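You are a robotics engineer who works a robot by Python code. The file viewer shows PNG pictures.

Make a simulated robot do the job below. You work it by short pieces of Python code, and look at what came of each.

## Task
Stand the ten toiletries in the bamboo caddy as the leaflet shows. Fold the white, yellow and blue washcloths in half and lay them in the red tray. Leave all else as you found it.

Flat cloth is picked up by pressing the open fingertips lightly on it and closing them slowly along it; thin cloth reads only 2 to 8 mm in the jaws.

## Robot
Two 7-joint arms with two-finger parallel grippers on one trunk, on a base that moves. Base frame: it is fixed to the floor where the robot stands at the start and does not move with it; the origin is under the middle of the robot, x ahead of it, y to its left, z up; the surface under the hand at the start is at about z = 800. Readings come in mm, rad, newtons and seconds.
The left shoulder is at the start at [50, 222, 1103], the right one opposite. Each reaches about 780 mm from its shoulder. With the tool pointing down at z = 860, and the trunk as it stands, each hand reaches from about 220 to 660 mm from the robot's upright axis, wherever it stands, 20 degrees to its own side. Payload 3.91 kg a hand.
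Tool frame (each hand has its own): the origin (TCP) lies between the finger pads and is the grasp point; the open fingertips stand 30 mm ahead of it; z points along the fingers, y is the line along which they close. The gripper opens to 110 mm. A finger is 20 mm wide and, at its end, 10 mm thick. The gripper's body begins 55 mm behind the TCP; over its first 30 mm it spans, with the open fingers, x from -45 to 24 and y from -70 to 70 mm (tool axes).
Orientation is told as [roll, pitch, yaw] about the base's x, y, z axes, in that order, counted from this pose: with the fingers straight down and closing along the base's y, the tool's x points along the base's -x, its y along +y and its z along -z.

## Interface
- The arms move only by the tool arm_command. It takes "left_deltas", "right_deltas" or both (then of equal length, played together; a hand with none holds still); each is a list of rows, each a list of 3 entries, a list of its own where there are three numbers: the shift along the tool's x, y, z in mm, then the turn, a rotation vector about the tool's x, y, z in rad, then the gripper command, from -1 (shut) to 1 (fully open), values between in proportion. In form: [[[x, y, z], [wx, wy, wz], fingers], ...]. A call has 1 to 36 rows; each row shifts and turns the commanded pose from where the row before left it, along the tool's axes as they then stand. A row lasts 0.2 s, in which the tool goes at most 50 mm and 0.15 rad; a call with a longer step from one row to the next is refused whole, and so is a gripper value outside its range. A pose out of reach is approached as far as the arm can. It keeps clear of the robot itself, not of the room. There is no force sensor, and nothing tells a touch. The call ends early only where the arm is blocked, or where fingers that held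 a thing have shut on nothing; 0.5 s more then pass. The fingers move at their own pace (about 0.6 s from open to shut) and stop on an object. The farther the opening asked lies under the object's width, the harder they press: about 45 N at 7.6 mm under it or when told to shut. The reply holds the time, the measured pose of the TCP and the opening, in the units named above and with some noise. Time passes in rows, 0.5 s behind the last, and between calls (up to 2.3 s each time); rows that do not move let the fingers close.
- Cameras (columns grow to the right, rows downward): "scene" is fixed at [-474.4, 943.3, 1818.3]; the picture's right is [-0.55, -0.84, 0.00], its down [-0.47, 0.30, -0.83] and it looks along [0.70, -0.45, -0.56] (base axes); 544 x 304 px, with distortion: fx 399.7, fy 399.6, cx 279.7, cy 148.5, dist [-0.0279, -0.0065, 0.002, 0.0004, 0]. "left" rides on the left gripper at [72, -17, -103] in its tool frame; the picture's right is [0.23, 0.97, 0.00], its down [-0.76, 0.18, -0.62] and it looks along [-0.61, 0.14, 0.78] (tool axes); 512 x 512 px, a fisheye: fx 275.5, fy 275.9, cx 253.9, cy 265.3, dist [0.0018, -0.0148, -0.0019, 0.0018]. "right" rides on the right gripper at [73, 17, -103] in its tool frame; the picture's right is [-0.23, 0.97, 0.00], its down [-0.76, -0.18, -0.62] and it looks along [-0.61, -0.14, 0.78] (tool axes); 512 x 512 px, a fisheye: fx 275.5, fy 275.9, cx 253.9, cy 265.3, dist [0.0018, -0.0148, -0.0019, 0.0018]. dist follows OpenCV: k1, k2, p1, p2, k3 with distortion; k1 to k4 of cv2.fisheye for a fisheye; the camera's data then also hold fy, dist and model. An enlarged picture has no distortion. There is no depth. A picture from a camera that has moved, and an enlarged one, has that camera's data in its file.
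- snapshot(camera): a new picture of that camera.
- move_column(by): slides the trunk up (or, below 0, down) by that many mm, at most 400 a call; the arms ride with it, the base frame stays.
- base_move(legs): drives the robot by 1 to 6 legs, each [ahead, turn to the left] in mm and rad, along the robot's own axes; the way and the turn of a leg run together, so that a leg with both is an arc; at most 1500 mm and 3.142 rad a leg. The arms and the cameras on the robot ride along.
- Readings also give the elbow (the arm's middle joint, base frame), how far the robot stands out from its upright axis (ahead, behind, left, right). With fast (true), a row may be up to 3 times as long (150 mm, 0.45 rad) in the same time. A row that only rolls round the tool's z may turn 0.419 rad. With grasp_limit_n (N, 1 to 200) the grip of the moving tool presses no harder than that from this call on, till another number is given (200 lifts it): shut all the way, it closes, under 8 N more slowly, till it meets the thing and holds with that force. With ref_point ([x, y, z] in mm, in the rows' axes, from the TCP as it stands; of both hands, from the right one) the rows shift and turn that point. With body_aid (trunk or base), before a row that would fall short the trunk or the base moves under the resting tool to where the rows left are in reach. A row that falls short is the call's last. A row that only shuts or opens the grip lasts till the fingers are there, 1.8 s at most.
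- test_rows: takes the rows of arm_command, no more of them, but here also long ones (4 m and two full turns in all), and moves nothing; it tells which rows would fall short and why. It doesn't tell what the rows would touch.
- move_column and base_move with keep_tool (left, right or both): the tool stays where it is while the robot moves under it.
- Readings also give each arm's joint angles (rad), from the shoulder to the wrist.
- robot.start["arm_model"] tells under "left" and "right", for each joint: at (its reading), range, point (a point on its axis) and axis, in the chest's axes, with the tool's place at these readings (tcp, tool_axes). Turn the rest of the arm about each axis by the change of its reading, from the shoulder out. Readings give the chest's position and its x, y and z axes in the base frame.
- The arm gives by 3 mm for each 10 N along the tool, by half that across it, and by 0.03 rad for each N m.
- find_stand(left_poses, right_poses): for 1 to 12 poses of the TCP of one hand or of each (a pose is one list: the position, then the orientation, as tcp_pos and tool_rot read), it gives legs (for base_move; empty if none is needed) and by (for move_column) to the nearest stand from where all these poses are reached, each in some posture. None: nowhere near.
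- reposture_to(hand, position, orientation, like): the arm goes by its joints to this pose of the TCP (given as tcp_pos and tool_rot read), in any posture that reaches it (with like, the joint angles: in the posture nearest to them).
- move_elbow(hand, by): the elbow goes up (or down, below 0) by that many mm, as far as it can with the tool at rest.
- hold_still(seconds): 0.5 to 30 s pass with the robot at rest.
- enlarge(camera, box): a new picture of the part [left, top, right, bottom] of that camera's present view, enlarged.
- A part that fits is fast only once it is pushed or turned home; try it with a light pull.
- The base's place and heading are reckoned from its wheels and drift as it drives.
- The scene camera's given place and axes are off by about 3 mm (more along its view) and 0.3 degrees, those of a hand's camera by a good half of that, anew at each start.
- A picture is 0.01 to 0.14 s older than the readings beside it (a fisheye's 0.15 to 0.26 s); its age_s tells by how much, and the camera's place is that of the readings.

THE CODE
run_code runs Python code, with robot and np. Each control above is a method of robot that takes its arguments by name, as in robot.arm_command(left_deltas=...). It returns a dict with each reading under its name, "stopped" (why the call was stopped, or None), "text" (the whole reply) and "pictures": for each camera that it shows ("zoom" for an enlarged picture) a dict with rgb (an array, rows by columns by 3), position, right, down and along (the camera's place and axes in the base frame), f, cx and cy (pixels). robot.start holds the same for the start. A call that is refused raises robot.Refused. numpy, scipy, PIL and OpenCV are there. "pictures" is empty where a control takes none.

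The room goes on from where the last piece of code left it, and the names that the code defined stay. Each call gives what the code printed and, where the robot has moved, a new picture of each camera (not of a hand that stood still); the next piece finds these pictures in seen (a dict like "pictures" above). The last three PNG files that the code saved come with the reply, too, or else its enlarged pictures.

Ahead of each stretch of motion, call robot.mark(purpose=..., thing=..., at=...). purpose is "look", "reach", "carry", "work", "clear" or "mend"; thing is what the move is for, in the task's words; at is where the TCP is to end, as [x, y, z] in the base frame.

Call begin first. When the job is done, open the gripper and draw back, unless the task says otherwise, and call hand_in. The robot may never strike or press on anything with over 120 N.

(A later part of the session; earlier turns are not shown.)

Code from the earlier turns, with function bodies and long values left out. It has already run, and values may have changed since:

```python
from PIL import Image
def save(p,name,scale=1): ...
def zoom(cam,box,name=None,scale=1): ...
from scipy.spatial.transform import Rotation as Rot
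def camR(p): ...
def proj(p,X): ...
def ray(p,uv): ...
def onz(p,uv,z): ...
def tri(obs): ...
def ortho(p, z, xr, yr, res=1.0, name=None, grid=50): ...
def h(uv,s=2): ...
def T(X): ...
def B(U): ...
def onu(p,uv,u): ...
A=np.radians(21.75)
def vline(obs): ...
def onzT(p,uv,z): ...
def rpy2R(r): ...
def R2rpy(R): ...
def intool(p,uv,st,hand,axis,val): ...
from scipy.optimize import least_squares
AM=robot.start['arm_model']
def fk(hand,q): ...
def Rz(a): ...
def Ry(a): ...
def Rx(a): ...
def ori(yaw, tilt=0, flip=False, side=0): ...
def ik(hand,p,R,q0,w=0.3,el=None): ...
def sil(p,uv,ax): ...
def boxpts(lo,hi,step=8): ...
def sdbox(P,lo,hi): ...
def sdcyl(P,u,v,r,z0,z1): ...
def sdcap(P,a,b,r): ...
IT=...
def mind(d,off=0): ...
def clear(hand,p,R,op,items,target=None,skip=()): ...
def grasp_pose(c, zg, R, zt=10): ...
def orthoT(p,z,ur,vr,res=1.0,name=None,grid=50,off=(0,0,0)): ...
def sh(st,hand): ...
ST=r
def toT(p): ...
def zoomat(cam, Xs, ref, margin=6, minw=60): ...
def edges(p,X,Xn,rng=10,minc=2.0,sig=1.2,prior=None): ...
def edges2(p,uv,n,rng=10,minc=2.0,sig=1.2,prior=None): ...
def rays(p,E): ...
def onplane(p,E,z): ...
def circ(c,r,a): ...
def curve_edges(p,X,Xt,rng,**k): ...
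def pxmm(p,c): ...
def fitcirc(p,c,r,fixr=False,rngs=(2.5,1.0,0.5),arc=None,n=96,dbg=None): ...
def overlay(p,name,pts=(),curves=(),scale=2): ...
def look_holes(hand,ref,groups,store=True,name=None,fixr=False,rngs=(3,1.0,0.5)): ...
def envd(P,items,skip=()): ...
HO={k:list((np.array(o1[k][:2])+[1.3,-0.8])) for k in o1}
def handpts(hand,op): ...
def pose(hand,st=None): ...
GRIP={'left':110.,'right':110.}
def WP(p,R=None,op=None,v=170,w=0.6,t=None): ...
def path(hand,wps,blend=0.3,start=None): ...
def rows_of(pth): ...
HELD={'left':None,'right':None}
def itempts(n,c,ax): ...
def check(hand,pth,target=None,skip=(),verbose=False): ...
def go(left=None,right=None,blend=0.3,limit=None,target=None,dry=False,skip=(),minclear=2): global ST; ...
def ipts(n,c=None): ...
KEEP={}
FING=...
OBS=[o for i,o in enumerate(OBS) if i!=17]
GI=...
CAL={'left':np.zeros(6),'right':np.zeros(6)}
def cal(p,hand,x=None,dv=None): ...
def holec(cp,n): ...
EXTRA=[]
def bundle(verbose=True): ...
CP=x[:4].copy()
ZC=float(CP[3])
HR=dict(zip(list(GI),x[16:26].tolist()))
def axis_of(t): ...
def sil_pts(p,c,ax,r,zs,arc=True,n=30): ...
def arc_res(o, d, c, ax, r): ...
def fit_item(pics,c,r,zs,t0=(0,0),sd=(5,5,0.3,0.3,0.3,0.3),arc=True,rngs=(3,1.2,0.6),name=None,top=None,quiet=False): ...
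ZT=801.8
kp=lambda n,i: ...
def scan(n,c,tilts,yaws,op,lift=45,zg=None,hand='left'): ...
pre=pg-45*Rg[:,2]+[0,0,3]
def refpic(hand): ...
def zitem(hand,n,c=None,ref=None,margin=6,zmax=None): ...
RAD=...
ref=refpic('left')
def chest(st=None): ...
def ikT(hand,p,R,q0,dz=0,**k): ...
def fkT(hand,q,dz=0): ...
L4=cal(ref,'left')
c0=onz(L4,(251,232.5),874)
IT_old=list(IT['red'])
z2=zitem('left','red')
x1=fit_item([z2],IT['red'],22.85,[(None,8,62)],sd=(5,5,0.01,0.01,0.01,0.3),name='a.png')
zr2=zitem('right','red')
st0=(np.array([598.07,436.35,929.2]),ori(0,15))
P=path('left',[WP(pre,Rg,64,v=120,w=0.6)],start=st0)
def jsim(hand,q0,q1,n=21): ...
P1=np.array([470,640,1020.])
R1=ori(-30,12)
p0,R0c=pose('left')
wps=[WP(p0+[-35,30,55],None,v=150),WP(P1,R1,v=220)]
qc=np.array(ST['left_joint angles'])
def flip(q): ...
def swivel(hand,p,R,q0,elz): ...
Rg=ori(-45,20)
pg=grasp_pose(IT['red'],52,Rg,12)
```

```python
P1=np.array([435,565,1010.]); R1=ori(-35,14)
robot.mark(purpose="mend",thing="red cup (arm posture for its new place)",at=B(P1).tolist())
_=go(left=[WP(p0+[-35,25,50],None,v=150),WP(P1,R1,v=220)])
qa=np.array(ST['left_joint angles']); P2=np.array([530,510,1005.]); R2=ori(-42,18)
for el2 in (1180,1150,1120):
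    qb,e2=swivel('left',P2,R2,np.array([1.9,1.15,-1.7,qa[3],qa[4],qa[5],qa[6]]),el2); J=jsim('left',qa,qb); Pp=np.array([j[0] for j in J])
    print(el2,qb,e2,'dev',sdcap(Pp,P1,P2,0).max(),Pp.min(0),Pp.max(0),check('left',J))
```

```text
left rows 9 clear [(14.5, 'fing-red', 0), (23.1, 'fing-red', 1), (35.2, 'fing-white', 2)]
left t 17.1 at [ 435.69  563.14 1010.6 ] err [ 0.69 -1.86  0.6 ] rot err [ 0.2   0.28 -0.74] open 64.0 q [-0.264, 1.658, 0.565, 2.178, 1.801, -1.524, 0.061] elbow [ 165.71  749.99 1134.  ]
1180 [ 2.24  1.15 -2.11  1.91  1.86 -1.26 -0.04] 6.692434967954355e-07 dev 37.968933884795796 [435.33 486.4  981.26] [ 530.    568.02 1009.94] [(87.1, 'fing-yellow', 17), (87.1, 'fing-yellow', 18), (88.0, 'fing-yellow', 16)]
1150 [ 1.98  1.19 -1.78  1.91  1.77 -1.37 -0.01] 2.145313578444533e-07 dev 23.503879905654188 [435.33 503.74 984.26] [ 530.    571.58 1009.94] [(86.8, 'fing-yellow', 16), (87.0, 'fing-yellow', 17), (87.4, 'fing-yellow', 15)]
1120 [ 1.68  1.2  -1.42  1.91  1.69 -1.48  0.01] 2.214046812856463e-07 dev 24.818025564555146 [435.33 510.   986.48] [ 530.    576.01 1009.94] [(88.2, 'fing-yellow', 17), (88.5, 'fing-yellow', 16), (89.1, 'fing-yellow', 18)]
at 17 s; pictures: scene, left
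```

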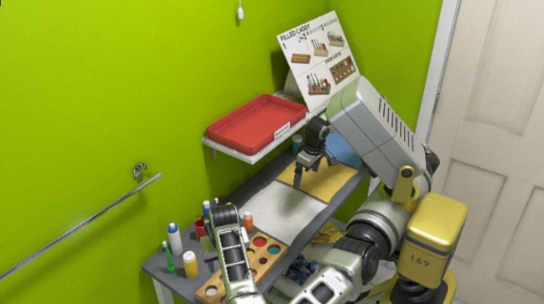

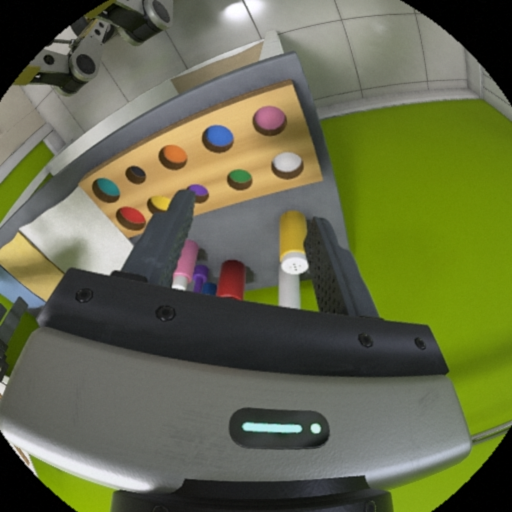

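```python
def look_holes(hand,groups,store=True,name=None,fixr=False,rngs=(1.8,0.9,0.5),arc=None):
    out={}; ims=[]; ref=refpic(hand)
    for g in groups:
        Zr=zoomat(hand,np.vstack([circ(HO[n]+[ZC],HR[n]+3,np.linspace(0,6.28,12)) for n in g]),ref); Z=cal(Zr,hand); Es=[]
        for n in g:
            c,r,e,E=fitcirc(Z,HO[n]+[ZC],HR[n],fixr,rngs,arc=arc); out[n]=c; Es.append(E)
            good=abs(r-HR[n])<0.35 and len(E)>70
            print(hand,n,'d',c[:2]-HO[n],'dr %.2f med %.2f n %d'%(r-HR[n],e,len(E)),good)
            if store and good: OBS.append((hand,{k:v for k,v in Zr.items() if k!='rgb'},n,E))
        ims.append(overlay(Z,None,Es,scale=1))
    if name: Image.fromarray(np.hstack(ims[:3])).save(name)
    return out
_=look_holes('left',[['teal','red','black'],['orange','blue','green'],['pink','white']],name='a.png')
qb,e2=swivel('left',P2,R2,np.array([1.9,1.15,-1.7,qa[3],qa[4],qa[5],qa[6]]),1150)
robot.mark(purpose="reach",thing="red cup",at=B(pg).tolist())
ST=robot.reposture_to(hand='left',position=B(P2).tolist(),orientation=R2rpy(Rz(A)@R2).tolist(),like=qb.tolist()); print(ST['text'])
```

```text
left teal d [-4.57  3.52] dr -0.14 med 0.13 n 96 True
left red d [-5.    3.95] dr -0.20 med 0.16 n 96 True
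left black d [-4.37  3.13] dr -0.04 med 0.08 n 96 True
left orange d [-4.3  2.9] dr -0.05 med 0.06 n 96 True
left blue d [-4.02  2.73] dr -0.04 med 0.06 n 96 True
left green d [-4.34  2.84] dr -0.10 med 0.05 n 96 True
left pink d [-3.7   2.76] dr 0.02 med 0.08 n 96 True
left white d [-3.82  2.78] dr -0.04 med 0.07 n 96 True
t: 21.6
left_tcp_pos: [303.6, 669.9, 1004.9]
left_tool_rot: [-0.003, -0.312, -0.353]
left_opening: 64.0
left_joint angles: [1.908, 1.196, -1.695, 1.909, 1.758, -1.396, -0.009]
left_elbow: [-26.0, 769.0, 1142.0]
right_tcp_pos: [387.8, 283.8, 999.8]
right_tool_rot: [0.002, -0.173, 0.375]
right_opening: 110.1
right_joint angles: [1.796, 0.674, -1.513, 2.093, 1.651, -1.627, 1.421]
right_elbow: [406.0, -12.0, 1158.0]
trunk travel left (down, up): [-345.0, 138.0]
robot x, y, heading: [-6.1, 247.4, 0.368]
stands out: [480.0, 290.0, 560.0, 450.0]
chest position: [-5.8, 248.3, 1102.5]
chest axes: [[0.9312, 0.3645, 0.0], [-0.3645, 0.9312, 0.0], [0.0, 0.0, 1.0]]
at 22 s; pictures: scene, left, a.png
```

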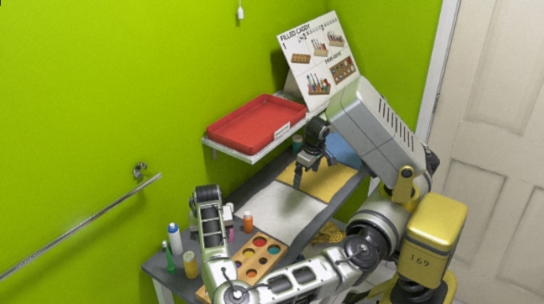

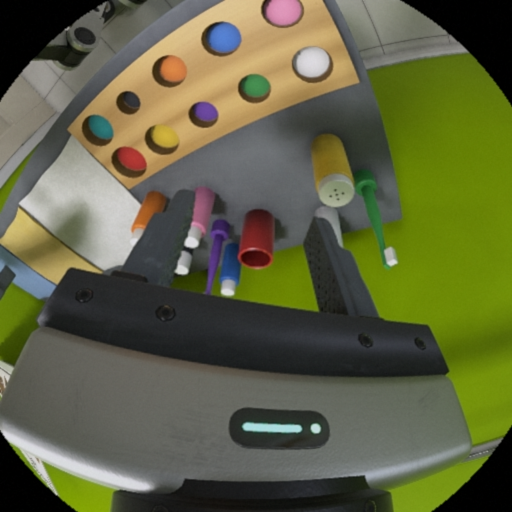

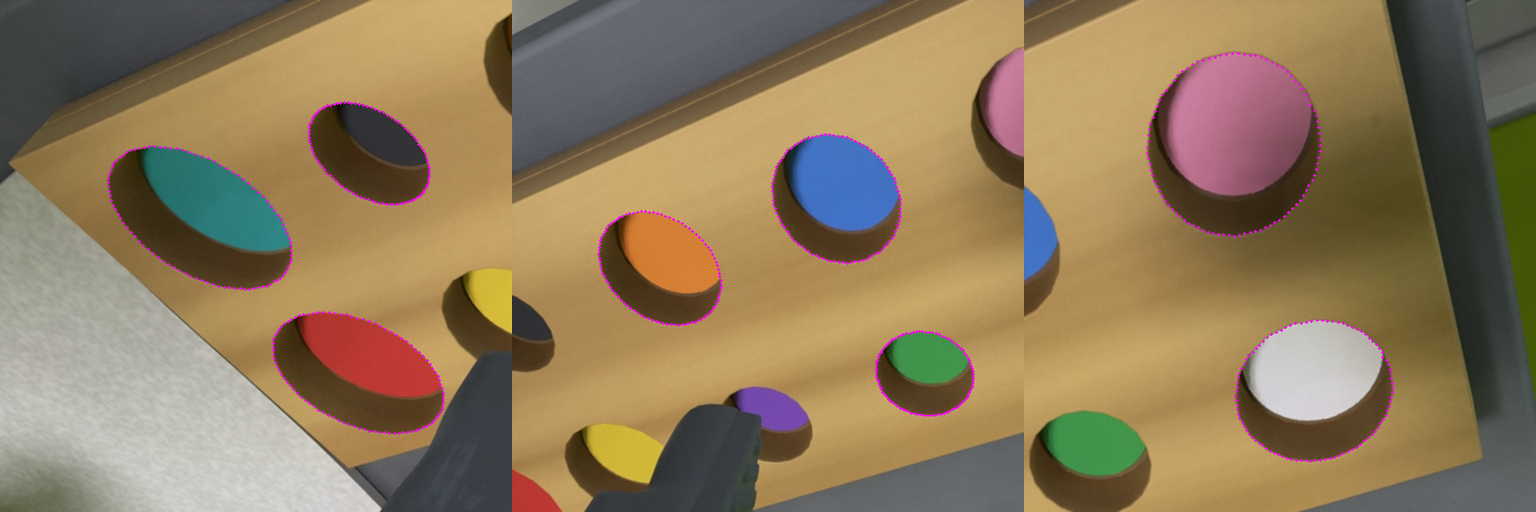

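```python
print(len(OBS)); OBS=OBS[:16]
_=look_holes('left',[['teal','red'],['black','yellow'],['orange','purple'],['blue','green'],['pink','white']],name='a.png',rngs=(2.5,1,0.5))
_=look_holes('right',[['teal','red'],['black','yellow'],['purple','orange']],name='b.png',rngs=(2.5,1,0.5))
def recal():
    global CP,ZC,HR
    x=bundle(); CAL['left']=x[4:10].copy(); CAL['right']=x[10:16].copy(); CP=x[:4].copy(); ZC=float(CP[3])
    for n in HO: HO[n]=list(holec(CP,n)[:2])
    HR=dict(zip(list(GI),x[16:26].tolist()))
recal()
ref=refpic('left')
for n in ('purple','green','blue','yellow','red'): KEEP[n+'2']=zoomat('left',ipts(n),ref,margin=8)
Image.fromarray(np.hstack([overlay(KEEP[n+'2'],None,scale=1.5) for n in ('purple','green')])).save('c.png')
```

```text
34
left teal d [2.07 3.19] dr -0.15 med 0.10 n 96 True
left red d [1.83 3.21] dr -0.13 med 0.09 n 96 True
left black d [2.05 2.66] dr -0.01 med 0.05 n 96 True
left yellow d [1.94 2.68] dr -0.06 med 0.09 n 96 True
left orange d [1.99 2.47] dr 0.05 med 0.06 n 96 True
left purple d [1.95 2.42] dr -0.00 med 0.05 n 96 True
left blue d [1.96 2.2 ] dr 0.04 med 0.06 n 96 True
left green d [1.99 2.33] dr 0.02 med 0.04 n 96 True
left pink d [0.63 1.55] dr -1.18 med 0.15 n 91 False
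left white d [2.03 2.36] dr 0.08 med 0.08 n 95 True
right teal d [0.05 0.16] dr 0.04 med 0.06 n 96 True
right red d [0.16 0.1 ] dr 0.02 med 0.06 n 96 True
right black d [0.14 0.39] dr 0.02 med 0.04 n 96 True
right yellow d [0.32 0.38] dr 0.01 med 0.05 n 96 True
right purple d [0.4  0.65] dr -0.01 med 0.04 n 96 True
right orange d [0.21 0.63] dr 0.02 med 0.04 n 96 True
caddy [482.32 446.33  -1.84 827.82] [0.86 1.   2.22 1.33]
left [-0.82 -0.1  -0.62 -1.13  1.19 -2.44] [0.92 1.19 1.11 1.26 1.89 1.97]
right [-0.94  1.5   4.42 -2.5   1.21  3.1 ] [1.06 1.16 1.27 1.22 1.83 2.01]
{'teal': 22.18, 'black': 14.26, 'orange': 17.29, 'blue': 17.28, 'pink': 17.21, 'red': 24.16, 'yellow': 20.19, 'purple': 15.25, 'green': 15.27, 'white': 18.23}
left [ 0.11  0.17  0.    1.12  0.32 -0.45]
left [-0.29 -0.07 -0.01 -3.79  0.31  0.42]
right [ 0.35  0.39 -0.11 -1.06 -0.46  0.56]
right [-0.14 -0.83  0.12  1.45  0.16 -1.03]
rms 0.41746475632944774
at 22 s; pictures: a.png, b.png, c.png
```

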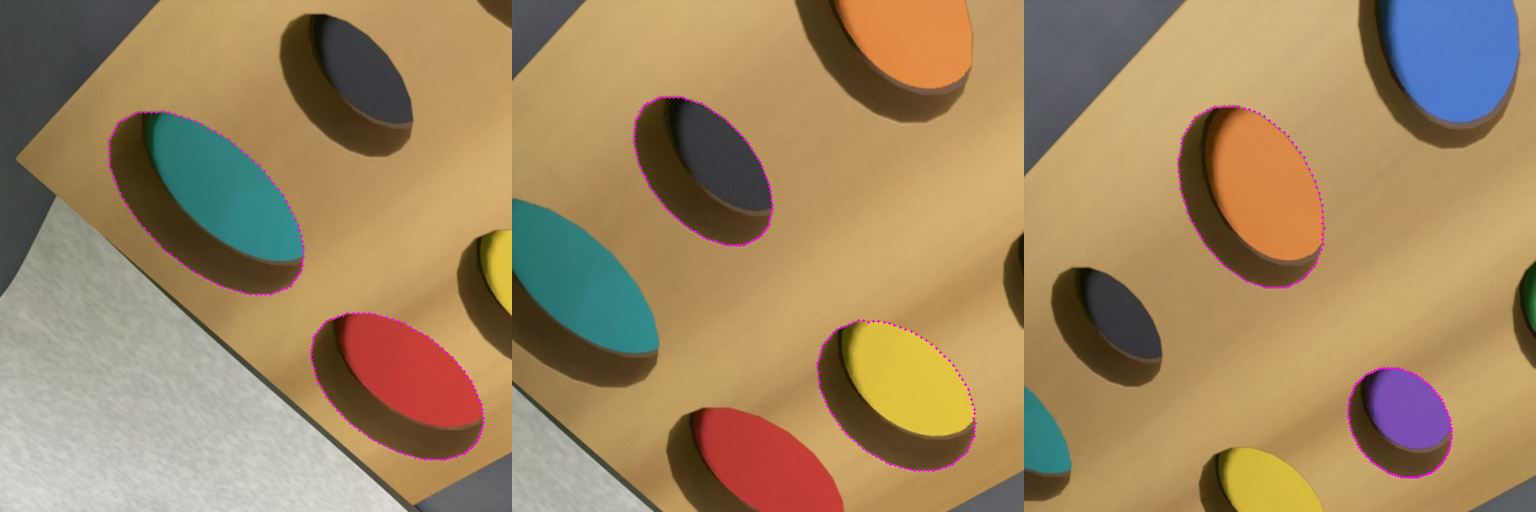

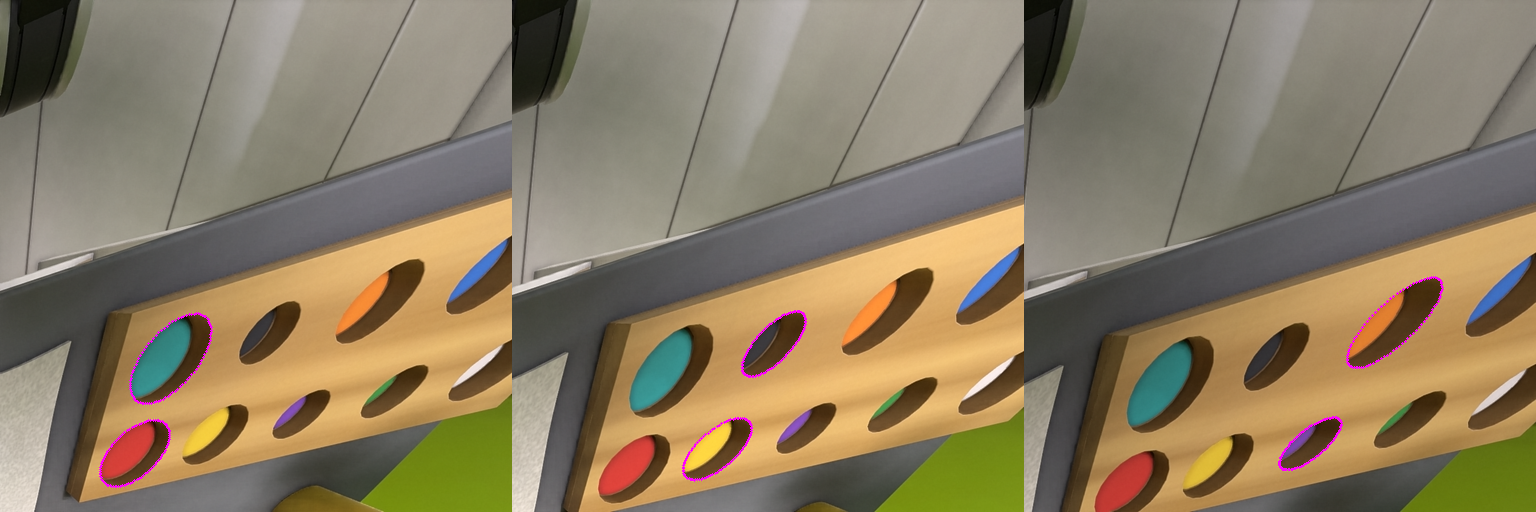

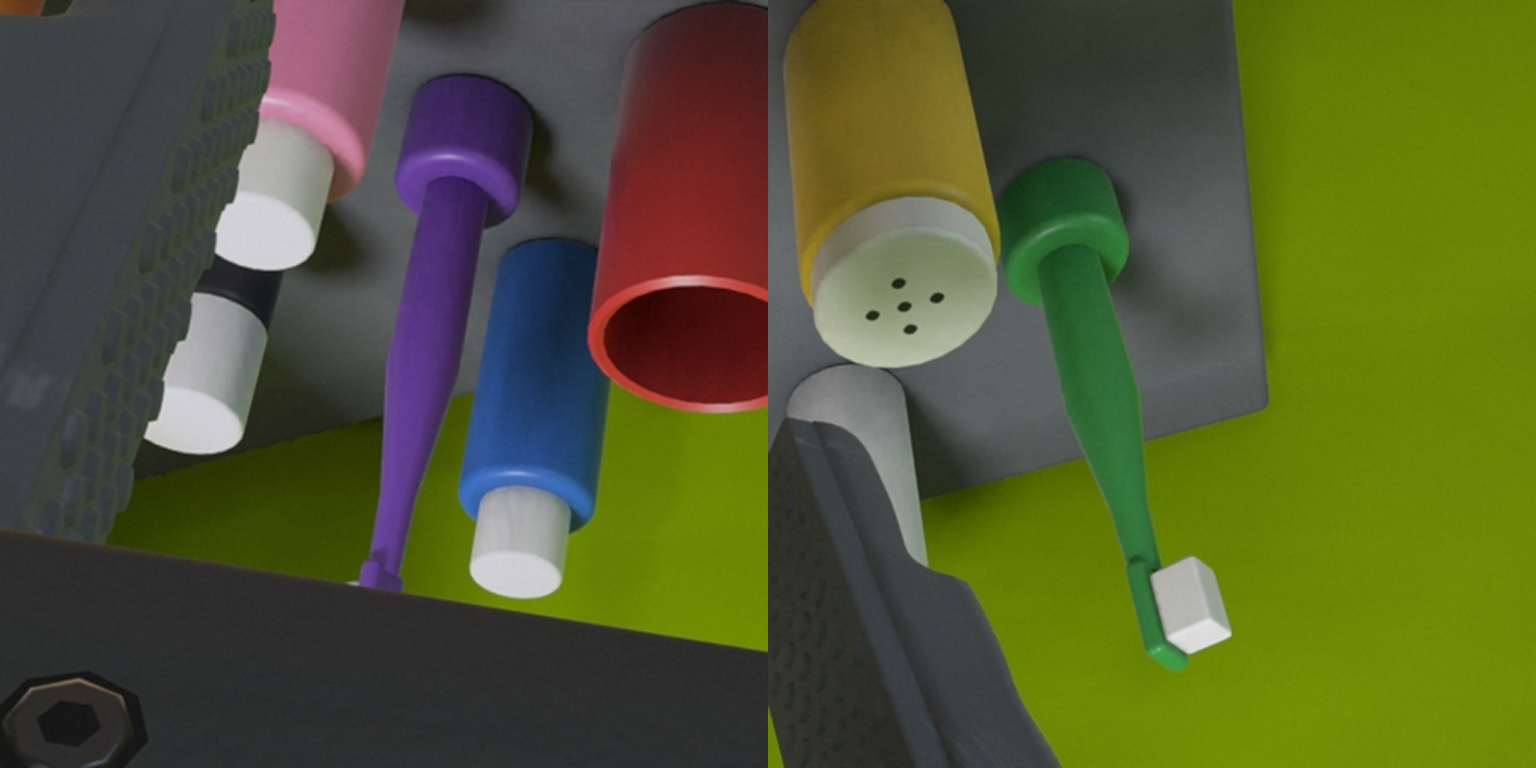

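```python
import inspect
SDV=np.array([0.6,0.6,0.6,2.5,2.5,2.5])
def bundle(verbose=True):
    keys=sorted({(o[0],tuple(np.round(o[1]['position'],0))) for o in OBS}); nv=len(keys); names=list(GI)
    vi=[keys.index((o[0],tuple(np.round(o[1]['position'],0)))) for o in OBS]
    def f(x):
        cp=x[:4]; cl={'left':x[4:10],'right':x[10:16]}; rr=dict(zip(names,x[16:26])); dv=x[26:].reshape(nv,6); e=[]
        for (hd,p,n,E),k in zip(OBS,vi):
            c=holec(cp,n); Q=onplane(cal(p,hd,cl[hd],dv[k]),E[::5],c[2]); e.append((np.hypot(*(Q-c)[:,:2].T)-rr[n])/0.25)
        for hd in cl: e.append(cl[hd]/[1.5,1.5,1.5,3,3,3])
        for g in EXTRA: e.append(g(cl))
        e.append((dv/SDV).ravel()); return np.concatenate(e)
    x0=np.concatenate([CP,CAL['left'],CAL['right'],[HR[n] for n in names],np.zeros(6*nv)])
    s=least_squares(f,x0); x=s.x; sd=np.sqrt(np.diag(np.linalg.inv(s.jac.T@s.jac)))
    if verbose:
        print('caddy',x[:4],sd[:4]); print('left',x[4:10],sd[4:10]); print('right',x[10:16],sd[10:16]); print(dict(zip(names,np.round(x[16:26],2).tolist())))
        for k,d in zip(keys,x[26:].reshape(nv,6)): print(k[0],d)
    return x
# pad corners as a check of the camera mounts
PC={'left':[(0,(497,276),(10,-1)),(0,(498,505),(-10,-1)),(1,(996-768,217),(10,1)),(1,(897-768,409),(-10,1))],
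    'right':[(0,(506,212),(10,-1)),(0,(610,409),(-10,-1)),(1,(964-768,277),(10,1)),(1,(962-768,503),(-10,1))]}
def padres(hd,x):
    e=[]; p,R=FING[hd][2]
    for i,uv,(xx,sy) in PC[hd]:
        z=cal(FING[hd][i],hd,x); X=p+R@np.array([xx,sy*55.5,30]); e.append((proj(z,X)-np.array(h(uv,1.5)))/pxmm(z,X))
    return np.concatenate(e)
for hd in PC: print(hd,padres(hd,np.zeros(6)),padres(hd,CAL[hd]))
```

```text
left [ 0.29  0.79  0.36  0.87 -0.1   0.58 -0.5   1.04] [ 1.25  0.77  1.27  0.76  0.36  0.74 -0.07  1.12]
right [ 1.04  1.61  1.12  1.71 -2.74  2.85 -2.89  2.18] [ 0.03 -0.8   0.41 -0.27 -0.31 -0.6  -0.45 -0.71]
at 22 s; pictures: none, as the robot has not moved
```

```python
EXTRA[:]=[lambda cl: np.concatenate([padres(hd,cl[hd]) for hd in cl])/0.4]
recal(); print(padres('left',CAL['left']),padres('right',CAL['right']))
def go(left=None,right=None,blend=0.3,limit=None,target=None,dry=False,skip=(),minclear=2,settle=1,test=True,start=None):
    global ST
    P={hd:path(hd,w,blend,(start or {}).get(hd)) for hd,w in (('left',left),('right',right)) if w}
    n=max(len(p) for p in P.values())+settle
    for hd in P:
        P[hd]+= [P[hd][-1]]*(n-len(P[hd]))
        c=check(hd,P[hd],target,skip); print(hd,'rows',n-1,'clear',c)
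        if c[0][0]<minclear and not dry: raise RuntimeError('too close')
    rows={hd+'_deltas':rows_of(P[hd]) for hd in P}
    if dry or test:
        tx=robot.test_rows(**{k:v[:36] for k,v in rows.items()})['text']
        if dry: print(tx); return P
        if 'every row is in reach' not in tx: raise RuntimeError(tx)
    for i in range(0,n-1,36):
        kw={k:v[i:i+36] for k,v in rows.items()}
        if limit: kw['grasp_limit_n']=limit
        ST=robot.arm_command(**kw)
        if ST['stopped']: print('STOPPED',ST['stopped']); break
    for hd in P:
        GRIP[hd]=P[hd][-1][2]; p,R=pose(hd)
        print(hd,'t',ST['t'],'at',p,'err',p-P[hd][-1][0],'rot err',Rot.from_matrix(R@P[hd][-1][1].T).as_rotvec()*1000,'open',ST[hd+'_opening'],'q',ST[hd+'_joint angles'],'elbow',T(ST[hd+'_elbow']))
    return P
ZS_={'red':[(None,8,62)],'yellow':[(None,8,65)],'white':[(None,8,85)],'teal':[(None,8,58)],'black':[(None,8,62)],'orange':[(None,8,58)],'blue':[(None,8,58)],'pink':[(None,8,58)],'purple':[(None,5,16),(7.0,30,66)],'green':[(None,5,16),(7.0,30,66)]}
for n in ('red','yellow','purple','green','blue'):
    print(n,IT[n]); xx=fit_item([cal(KEEP[n+'2'],'left')],IT[n],RAD[n],ZS_[n],sd=(5,5,0.01,0.01,0.01,0.1),rngs=(4,2,1,0.6)); IT[n]=[xx[0],xx[1],ZT]
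Rg=ori(-45,20); pg=grasp_pose(IT['red'],52,Rg,12); pre=pg-42*Rg[:,2]+[0,0,3]
robot.mark(purpose="reach",thing="red cup",at=B(pg).tolist())
_=go(left=[WP(pre+[-25,25,40],Rg,62,v=180),WP(pre,Rg,62,v=100)])
```

```text
caddy [482.8  446.61  -3.95 827.39] [0.43 0.39 1.49 0.46]
left [ 0.04  0.44  0.41 -1.63 -0.38 -1.16] [0.32 0.31 0.43 1.62 1.66 1.55]
right [-0.79  1.    4.71 -1.77 -0.02  3.16] [0.31 0.31 0.43 1.62 1.6  1.57]
{'teal': 22.18, 'black': 14.26, 'orange': 17.29, 'blue': 17.28, 'pink': 17.21, 'red': 24.15, 'yellow': 20.19, 'purple': 15.24, 'green': 15.27, 'white': 18.23}
left [ 0.27 -0.09  0.07  1.25  1.26 -0.76]
left [-0.82  0.12 -0.23 -3.66  1.59  0.29]
right [ 0.36  0.68  0.03 -0.53 -1.27 -0.33]
right [ 0.19 -0.72  0.14  2.55 -0.91 -2.32]
[ 0.17 -0.08  0.24  0.04  0.11 -0.12 -0.33  0.37] [-0.02 -0.21  0.38  0.34 -0.18 -0.1  -0.29 -0.17]
red [np.float64(693.783174793006), np.float64(408.0454154461592), 801.8]
fit [693.72 409.68 801.8   -0.    -0.    22.79] sd [0.13 0.11 0.01 0.01 0.01 0.07] | 0s 14/15 -0.07, 0s 15/15 -0.06, 0a 33/40 0.01
yellow [np.float64(615.4075704916975), np.float64(536.469171510261), 801.8]
fit [618.24 539.15 801.8   -0.    -0.    18.87] sd [0.13 0.07 0.01 0.01 0.01 0.07] | 0s 15/15 -0.03, 0s 15/15 0.07, 0a 40/40 -0.01
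purple [np.float64(678.4708828822821), np.float64(348.54243993560635), 801.8]
fit [679.84 352.08 801.8   -0.    -0.    13.89] sd [0.12 0.13 0.01 0.01 0.01 0.07] | 0s 15/15 0.07, 0s 13/15 -0.22, 0s 15/15 -0.18, 0s 10/15 0.20, 0a 35/40 -0.00
green [np.float64(674.7075704916974), np.float64(565.469171510261), 801.8]
fit [676.22 568.12 801.8    0.    -0.    13.86] sd [0.18 0.07 0.01 0.01 0.01 0.08] | 0s 15/15 -0.01, 0s 3/15 -0.01, 0s 15/15 -0.05, 0s 15/15 0.13, 0a 22/40 0.09
blue [736, 335, 801.8]
fit [737.78 337.87 801.8   -0.    -0.    15.79] sd [0.14 0.13 0.01 0.01 0.01 0.07] | 0s 11/13 -0.08, 0s 15/15 -0.10, 0a 31/33 -0.00
left rows 10 clear [(10.3, 'fing-red', 9), (10.3, 'fing-red', 10), (13.9, 'fing-red', 8)]
left t 23.8 at [680.68 422.66 908.6 ] err [ 0.02 -0.08  1.06] rot err [ 4.12 -1.19  7.15] open 61.0 q [1.628, 0.646, -1.723, 1.262, 1.71, -1.131, -0.182] elbow [ 388.29  617.04 1114.  ]
at 24 s; pictures: scene, left
```

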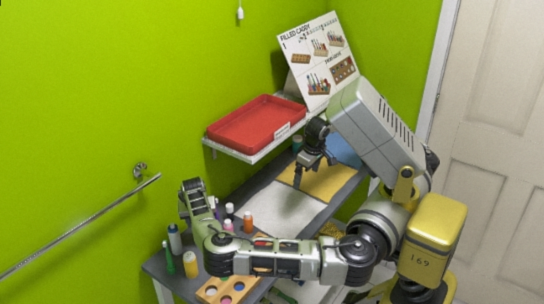

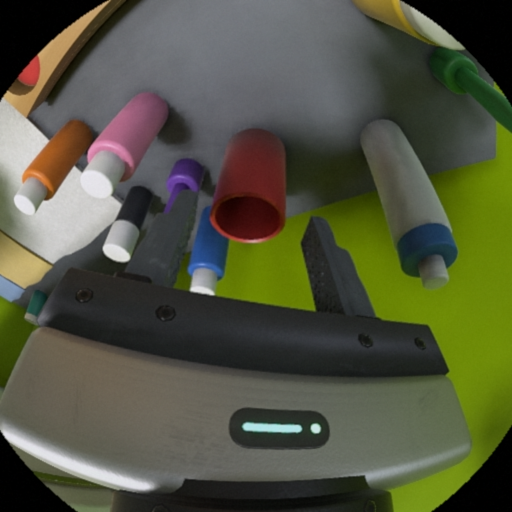

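```python
def refit(hand,n,name='a.png',rngs=(4,2,1,0.6),upd=True):
    z=zitem(hand,n); xx=fit_item([z],IT[n],RAD[n],ZS_[n],sd=(5,5,0.01,0.01,0.01,0.1),rngs=rngs,name=name)
    print(n,'moved',xx[:2]-IT[n][:2])
    if upd: IT[n]=[xx[0],xx[1],ZT]
    return xx
def grab(hand,n,R,zg,force=15,v=70,op=None):
    global ST
    pg=grasp_pose(IT[n],zg[0],R,zg[1])
    P=path(hand,[WP(pg,R,op,v=v)]); c=check(hand,P,n); cf=min(float(envd(handpts(hand,o)[0]@RR.T+p,{n:IT[n]})[n].min()) for p,RR,o in P); print('clear',c,'target',cf)
    if c[0][0]<1.5 or cf<2: raise RuntimeError('too close')
    rows=rows_of(P); tx=robot.test_rows(**{hand+'_deltas':rows})['text']
    if 'every row' not in tx: raise RuntimeError(tx)
    rows+=[[[0,0,0],[0,0,0],rows[-1][2]],[[0,0,0],[0,0,0],-1]]
    ST=robot.arm_command(**{hand+'_deltas':rows},grasp_limit_n=force); GRIP[hand]=0.
    p,RR=pose(hand); HELD[hand]=(n,RR.T@(np.array(IT[n])-p),RR.T@np.array([0,0,1.]))
    print(ST['stopped'],'t',ST['t'],'err',p-pg,'rot err',Rot.from_matrix(RR@R.T).as_rotvec()*1000,'open',ST[hand+'_opening'],'foot in tool',HELD[hand][1],'q',ST[hand+'_joint angles'])
def held_world(hand):
    p,R=pose(hand); n,f,a=HELD[hand]; return n,p+R@f,R@a
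def measure_held(hand,name='b.png',sd=(2,2,0.3,20,20,0.05),rngs=(2.5,1.2,0.6),upd=True,zs=None,extra=()):
    n,c,a=held_world(hand); ref=refpic(hand); P=itempts(n,c,a); P=P[P[:,2]<c[2]+75]
    z=cal(zoomat(hand,P,ref,margin=4),hand)
    xx=fit_item([z]+list(extra),c,RAD[n],zs or ZS_[n],t0=a[:2]/a[2]*1000,sd=sd,rngs=rngs,name=name)
    print(n,'foot',xx[:3],'change',xx[:3]-c,'tilt mrad',xx[3:5])
    if upd:
        p,R=pose(hand); HELD[hand]=(n,R.T@(xx[:3]-p),R.T@axis_of(xx[3:5])); print('in tool',HELD[hand][1])
    return xx
xx=refit('left','red')
if abs(np.array(xx[:2])-[693.7,409.7]).max()<3:
    grab('left','red',Rg,(52,12)); measure_held('left',zs=[(None,6,36)])
```

```text
fit [693.51 407.54 801.8    0.     0.    22.73] sd [0.13 0.12 0.01 0.01 0.01 0.07] | 0s 15/15 -0.05, 0s 15/15 -0.08, 0a 37/40 0.05
red moved [-0.21 -2.14]
clear [(8.8, 'fing-purple', 5), (10.2, 'fing-purple', 4), (13.9, 'fing-purple', 3)] target 7.0370251555827
None t 26.5 err [-0.13  0.34 -0.48] rot err [-3.5  -3.48 -4.21] open 45.4 foot in tool [17.6  -0.13 60.45] q [1.555, 0.583, -1.758, 1.176, 1.71, -1.037, -0.22]
fit [692.98 406.98 801.72  -5.97   6.14  22.84] sd [ 0.31  0.21  0.29 15.58 10.62  0.05] | 0s 15/15 -0.00, 0s 3/15 0.05, 0a 33/40 0.05
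red foot [692.98 406.98 801.72] change [-0.53 -0.56 -0.08] tilt mrad [-5.97  6.14]
in tool [17.61 -0.9  60.53]
at 27 s; pictures: scene, left, a.png, b.png
```

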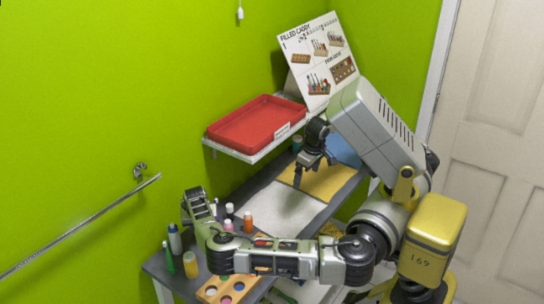

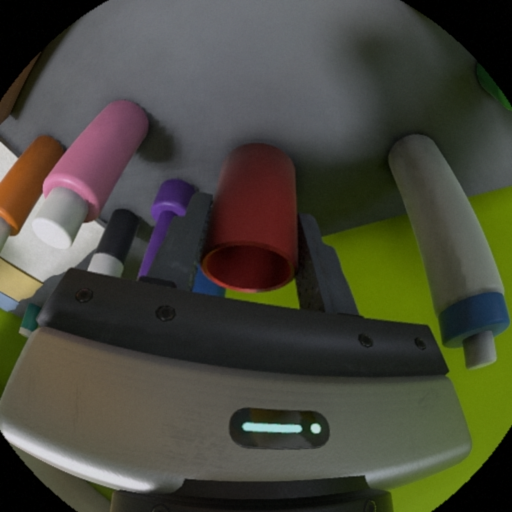

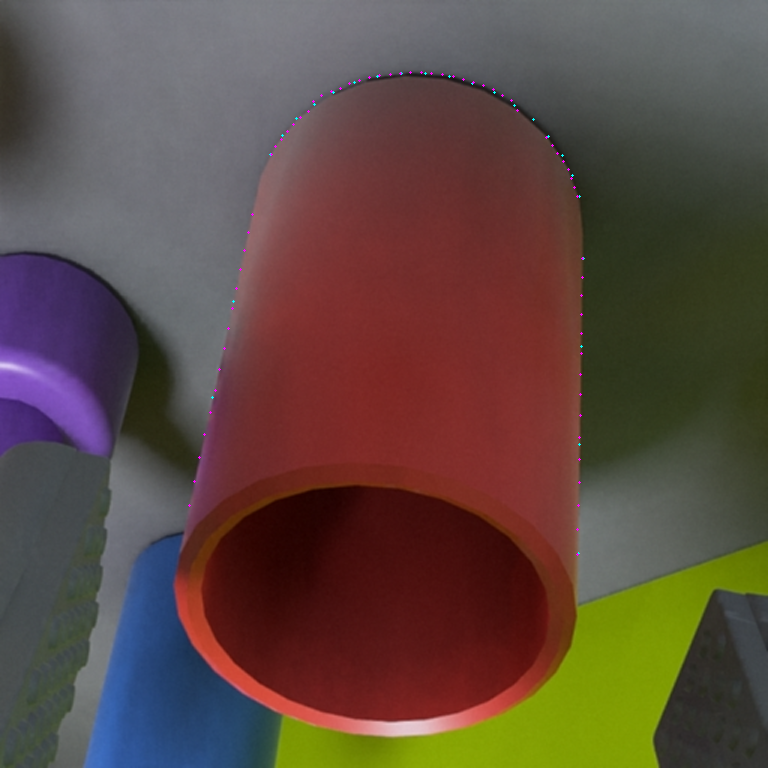

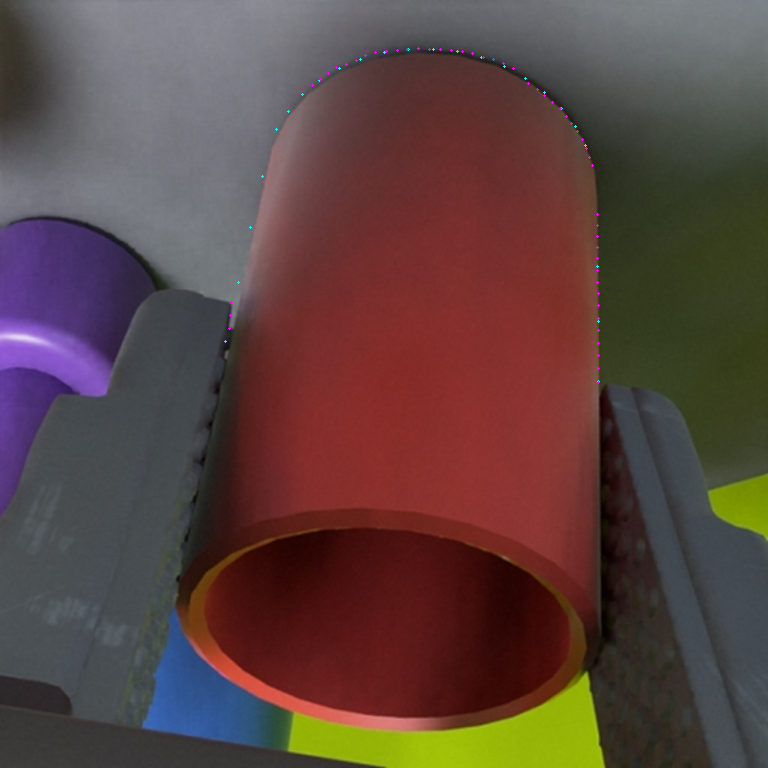

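```python
p,R=pose('left'); HELD['left']=('red',np.array([17.6,-0.1,60.45]),R.T@np.array([0,0,1.]))
def upright(hand,R):
    # nearest orientation to R that keeps the held item's axis vertical
    a=R@HELD[hand][2]; v=np.cross(a,[0,0,1.]); s=np.linalg.norm(v)
    return (Rot.from_rotvec(v/max(s,1e-9)*np.arcsin(s)).as_matrix())@R
def FW(hand,foot,R,**k):
    R=upright(hand,R); return WP(np.array(foot,float)-R@HELD[hand][1],R,**k)
n,c,a=held_world('left'); Rp=ori(-35,20); hv=np.array(HO['red']+[ZC+6])
wps=[FW('left',c+[-4,4,45],Rg,v=110),FW('left',[655,410,905],Rg),FW('left',[545,345,905],Rp),FW('left',hv+[0,0,25],Rp,v=140),FW('left',hv,Rp,v=70)]
robot.mark(purpose="carry",thing="red cup",at=B(wps[-1]['p']-[0,0,25]).tolist())
_=go(left=wps)
def align(hand,name='a.png',zs=None,other=None,sdz=0.4,rngs=(2.5,1.2,0.6)):
    n,c,a=held_world(hand); ref=refpic(hand); hc=np.array(HO[n]+[ZC])
    P=itempts(n,c,a); P=np.vstack([P[P[:,2]<c[2]+40],circ(hc,HR[n]+3,np.linspace(0,6.28,12))])
    z=cal(zoomat(hand,P,ref,margin=4),hand); zs=zs or [(None,5,30)]
    xx=fit_item([z],c,RAD[n],zs,t0=a[:2]/a[2]*1000,sd=(2,2,sdz,8,8,0.06),rngs=rngs,name=None)
    d=z['position'][:2]-hc[:2]; a0=np.arctan2(d[1],d[0])
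    hh,r,e,E=fitcirc(z,hc,HR[n],True,(3,1.2,0.6),arc=(a0-1.35,a0+1.35))
    overlay(z,name,[E],[X for _,_,X,_ in sil_pts(z,xx[:3],axis_of(xx[3:5]),xx[5],zs,True,20)],scale=2)
    print('foot',xx[:3],'(kin',c,') tilt',xx[3:5],'hole',hh,'(model',hc,') med %.2f n %d'%(e,len(E)),'=> shift',hh[:2]-xx[:2])
    return xx,hh,z
xx,hh,z=align('left')
zr=cal(zoomat('right',np.vstack([itempts(*held_world('left')),circ(hh,27,np.linspace(0,6.28,12))]),refpic('right')),'right')
x2=fit_item([zr],xx[:3],RAD['red'],[(None,5,30)],sd=(3,3,0.4,8,8,0.06),name='b.png')
d=zr['position'][:2]-hh[:2]; a0=np.arctan2(d[1],d[0]); h2=fitcirc(zr,hh,HR['red'],True,(3,1.2,0.6),arc=(a0-1.35,a0+1.35)); print('right: hole',h2[0],h2[2],'shift',h2[0][:2]-x2[:2],'view dir',d/np.linalg.norm(d))
```

```text
left rows 15 clear [(11.1, 'body-purple', 0), (12.2, 'body-white', 1), (16.5, 'fing-purple', 2)]
left t 29.6 at [508.25 333.19 896.5 ] err [0.49 0.05 0.31] rot err [-3.26  3.51 -4.47] open 45.4 q [1.737, 0.744, -1.855, 2.089, 1.339, -1.101, 0.803] elbow [ 368.77  640.98 1134.  ]
fit [511.81 329.76 833.4    4.94   3.45  22.81] sd [0.25 0.16 0.35 7.43 6.46 0.05] | 0s 15/15 -0.10, 0s 15/15 -0.12, 0a 40/40 0.02
foot [511.81 329.76 833.4 ] (kin [511.6  330.33 833.69] ) tilt [4.94 3.45] hole [510.16 330.76 827.39] (model [511.34 330.5  827.39] ) med 0.09 n 96 => shift [-1.65  1.  ]
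fit [512.14 329.54 833.67   1.11   0.6   22.92] sd [0.24 0.31 0.38 7.13 7.46 0.05] | 0s 15/15 0.17, 0s 15/15 0.17, 0a 40/40 -0.01
right: hole [510.34 329.65 827.39] 0.0744206762079358 shift [-1.8   0.11] view dir [-0.56 -0.83]
at 30 s; pictures: scene, left, a.png, b.png
```

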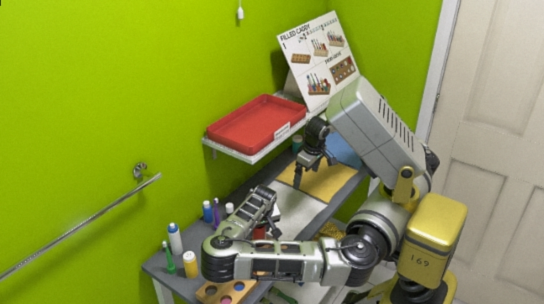

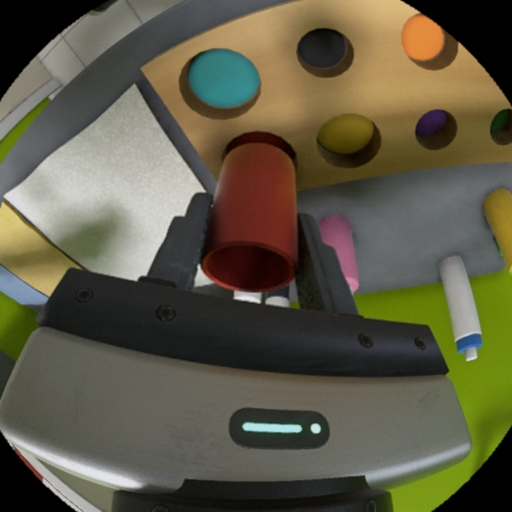

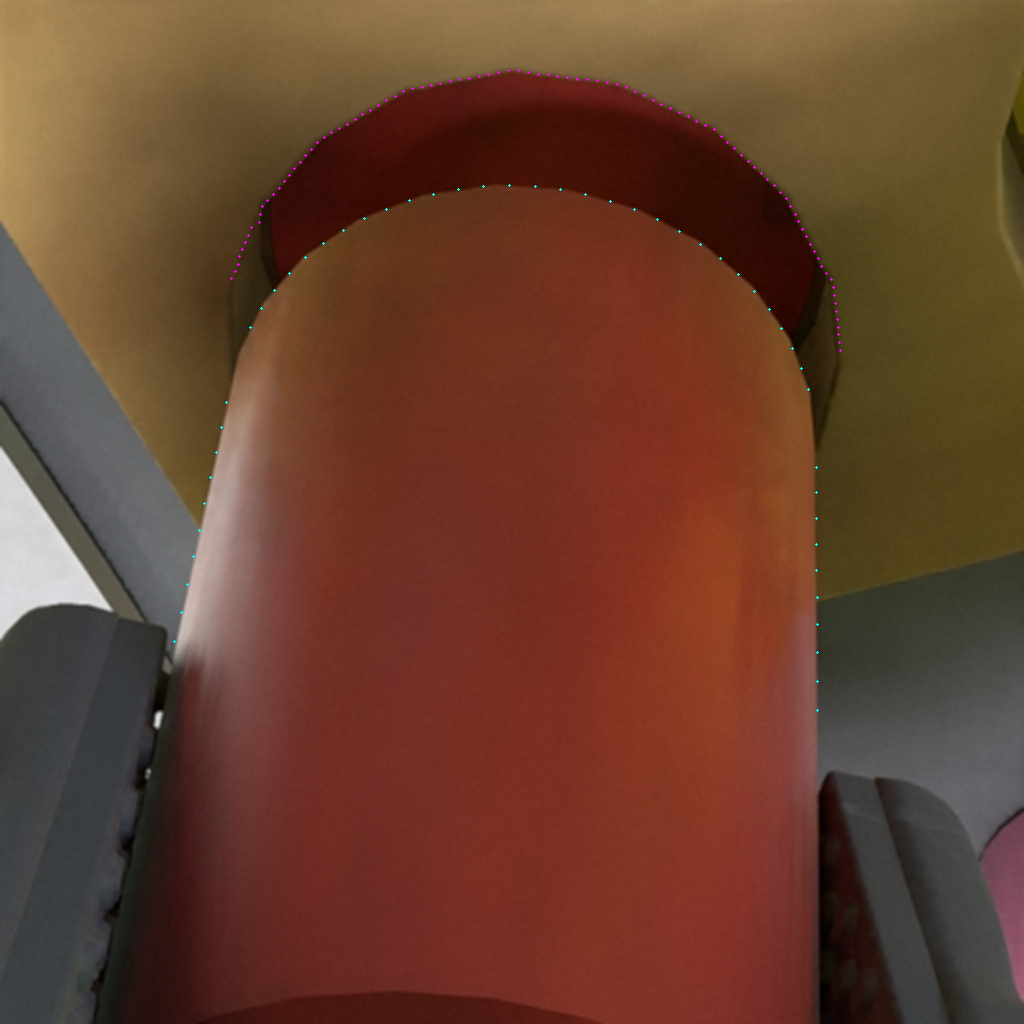

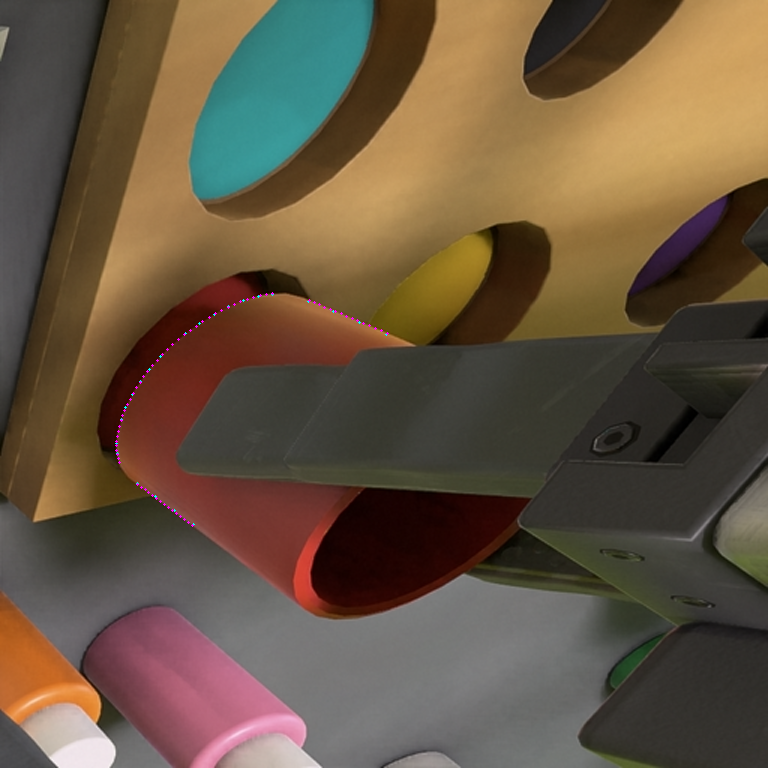

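```python
zt=cal(zoomat('left',circ(HO['teal']+[ZC],26,np.linspace(0,6.28,12)),refpic('left')),'left')
ct,rt,_,_=fitcirc(zt,HO['teal']+[ZC],HR['teal'])
zt2=cal(zoomat('right',circ(HO['teal']+[ZC],26,np.linspace(0,6.28,12)),refpic('right')),'right')
ct2,_,_,_=fitcirc(zt2,HO['teal']+[ZC],HR['teal'])
d=ct2[:2]-zt2['position'][:2]; a0=np.arctan2(d[1],d[0])
for z in (805,807,809,811): 
    c_,r_,e_,E=fitcirc(zt2,[ct2[0],ct2[1],z],21.3,False,(2,1,0.5),arc=(a0-1.1,a0+1.1)); print(z,c_[:2]-ct2[:2],r_,e_,len(E))
overlay(zt2,'c.png',[E])
def nudge(hand,d,v=40,straighten=None,settle=1,skip=()):
    p,R=pose(hand); n,c,a=held_world(hand)
    R2=upright(hand,R) if straighten else R
    return go(**{hand:[WP(c+np.array(d)-R2@HELD[hand][1],R2,v=v)]},settle=settle,skip=skip)
_=nudge('left',[-1.4,0.75,-4.0])
xx,hh,z=align('left')
```

```text
805 [2.48 5.56] 20.662808921936737 0.10710993313952422 90
807 [1.45 3.63] 21.162447138208574 0.03331994495023238 96
809 [0.91 2.21] 21.011741845222048 0.03242755916167184 96
811 [0.38 0.79] 20.860392918414384 0.03222419158961998 96
left rows 4 clear [(31.3, 'fing-caddy', 3), (31.3, 'fing-caddy', 4), (32.5, 'fing-caddy', 2)]
left t 30.6 at [506.8  333.87 892.5 ] err [-0.05 -0.06  0.  ] rot err [-0. -0. -0.] open 45.4 q [1.728, 0.747, -1.861, 2.094, 1.325, -1.098, 0.81] elbow [ 368.77  640.98 1132.  ]
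fit [510.3  330.42 829.43   5.01   3.61  22.81] sd [0.25 0.16 0.35 7.42 6.4  0.05] | 0s 15/15 -0.08, 0s 15/15 -0.10, 0a 40/40 0.02
foot [510.3  330.42 829.43] (kin [510.15 331.02 829.69] ) tilt [5.01 3.61] hole [510.34 330.   827.39] (model [511.34 330.5  827.39] ) med 0.09 n 96 => shift [ 0.04 -0.42]
at 31 s; pictures: scene, left, c.png, a.png
```

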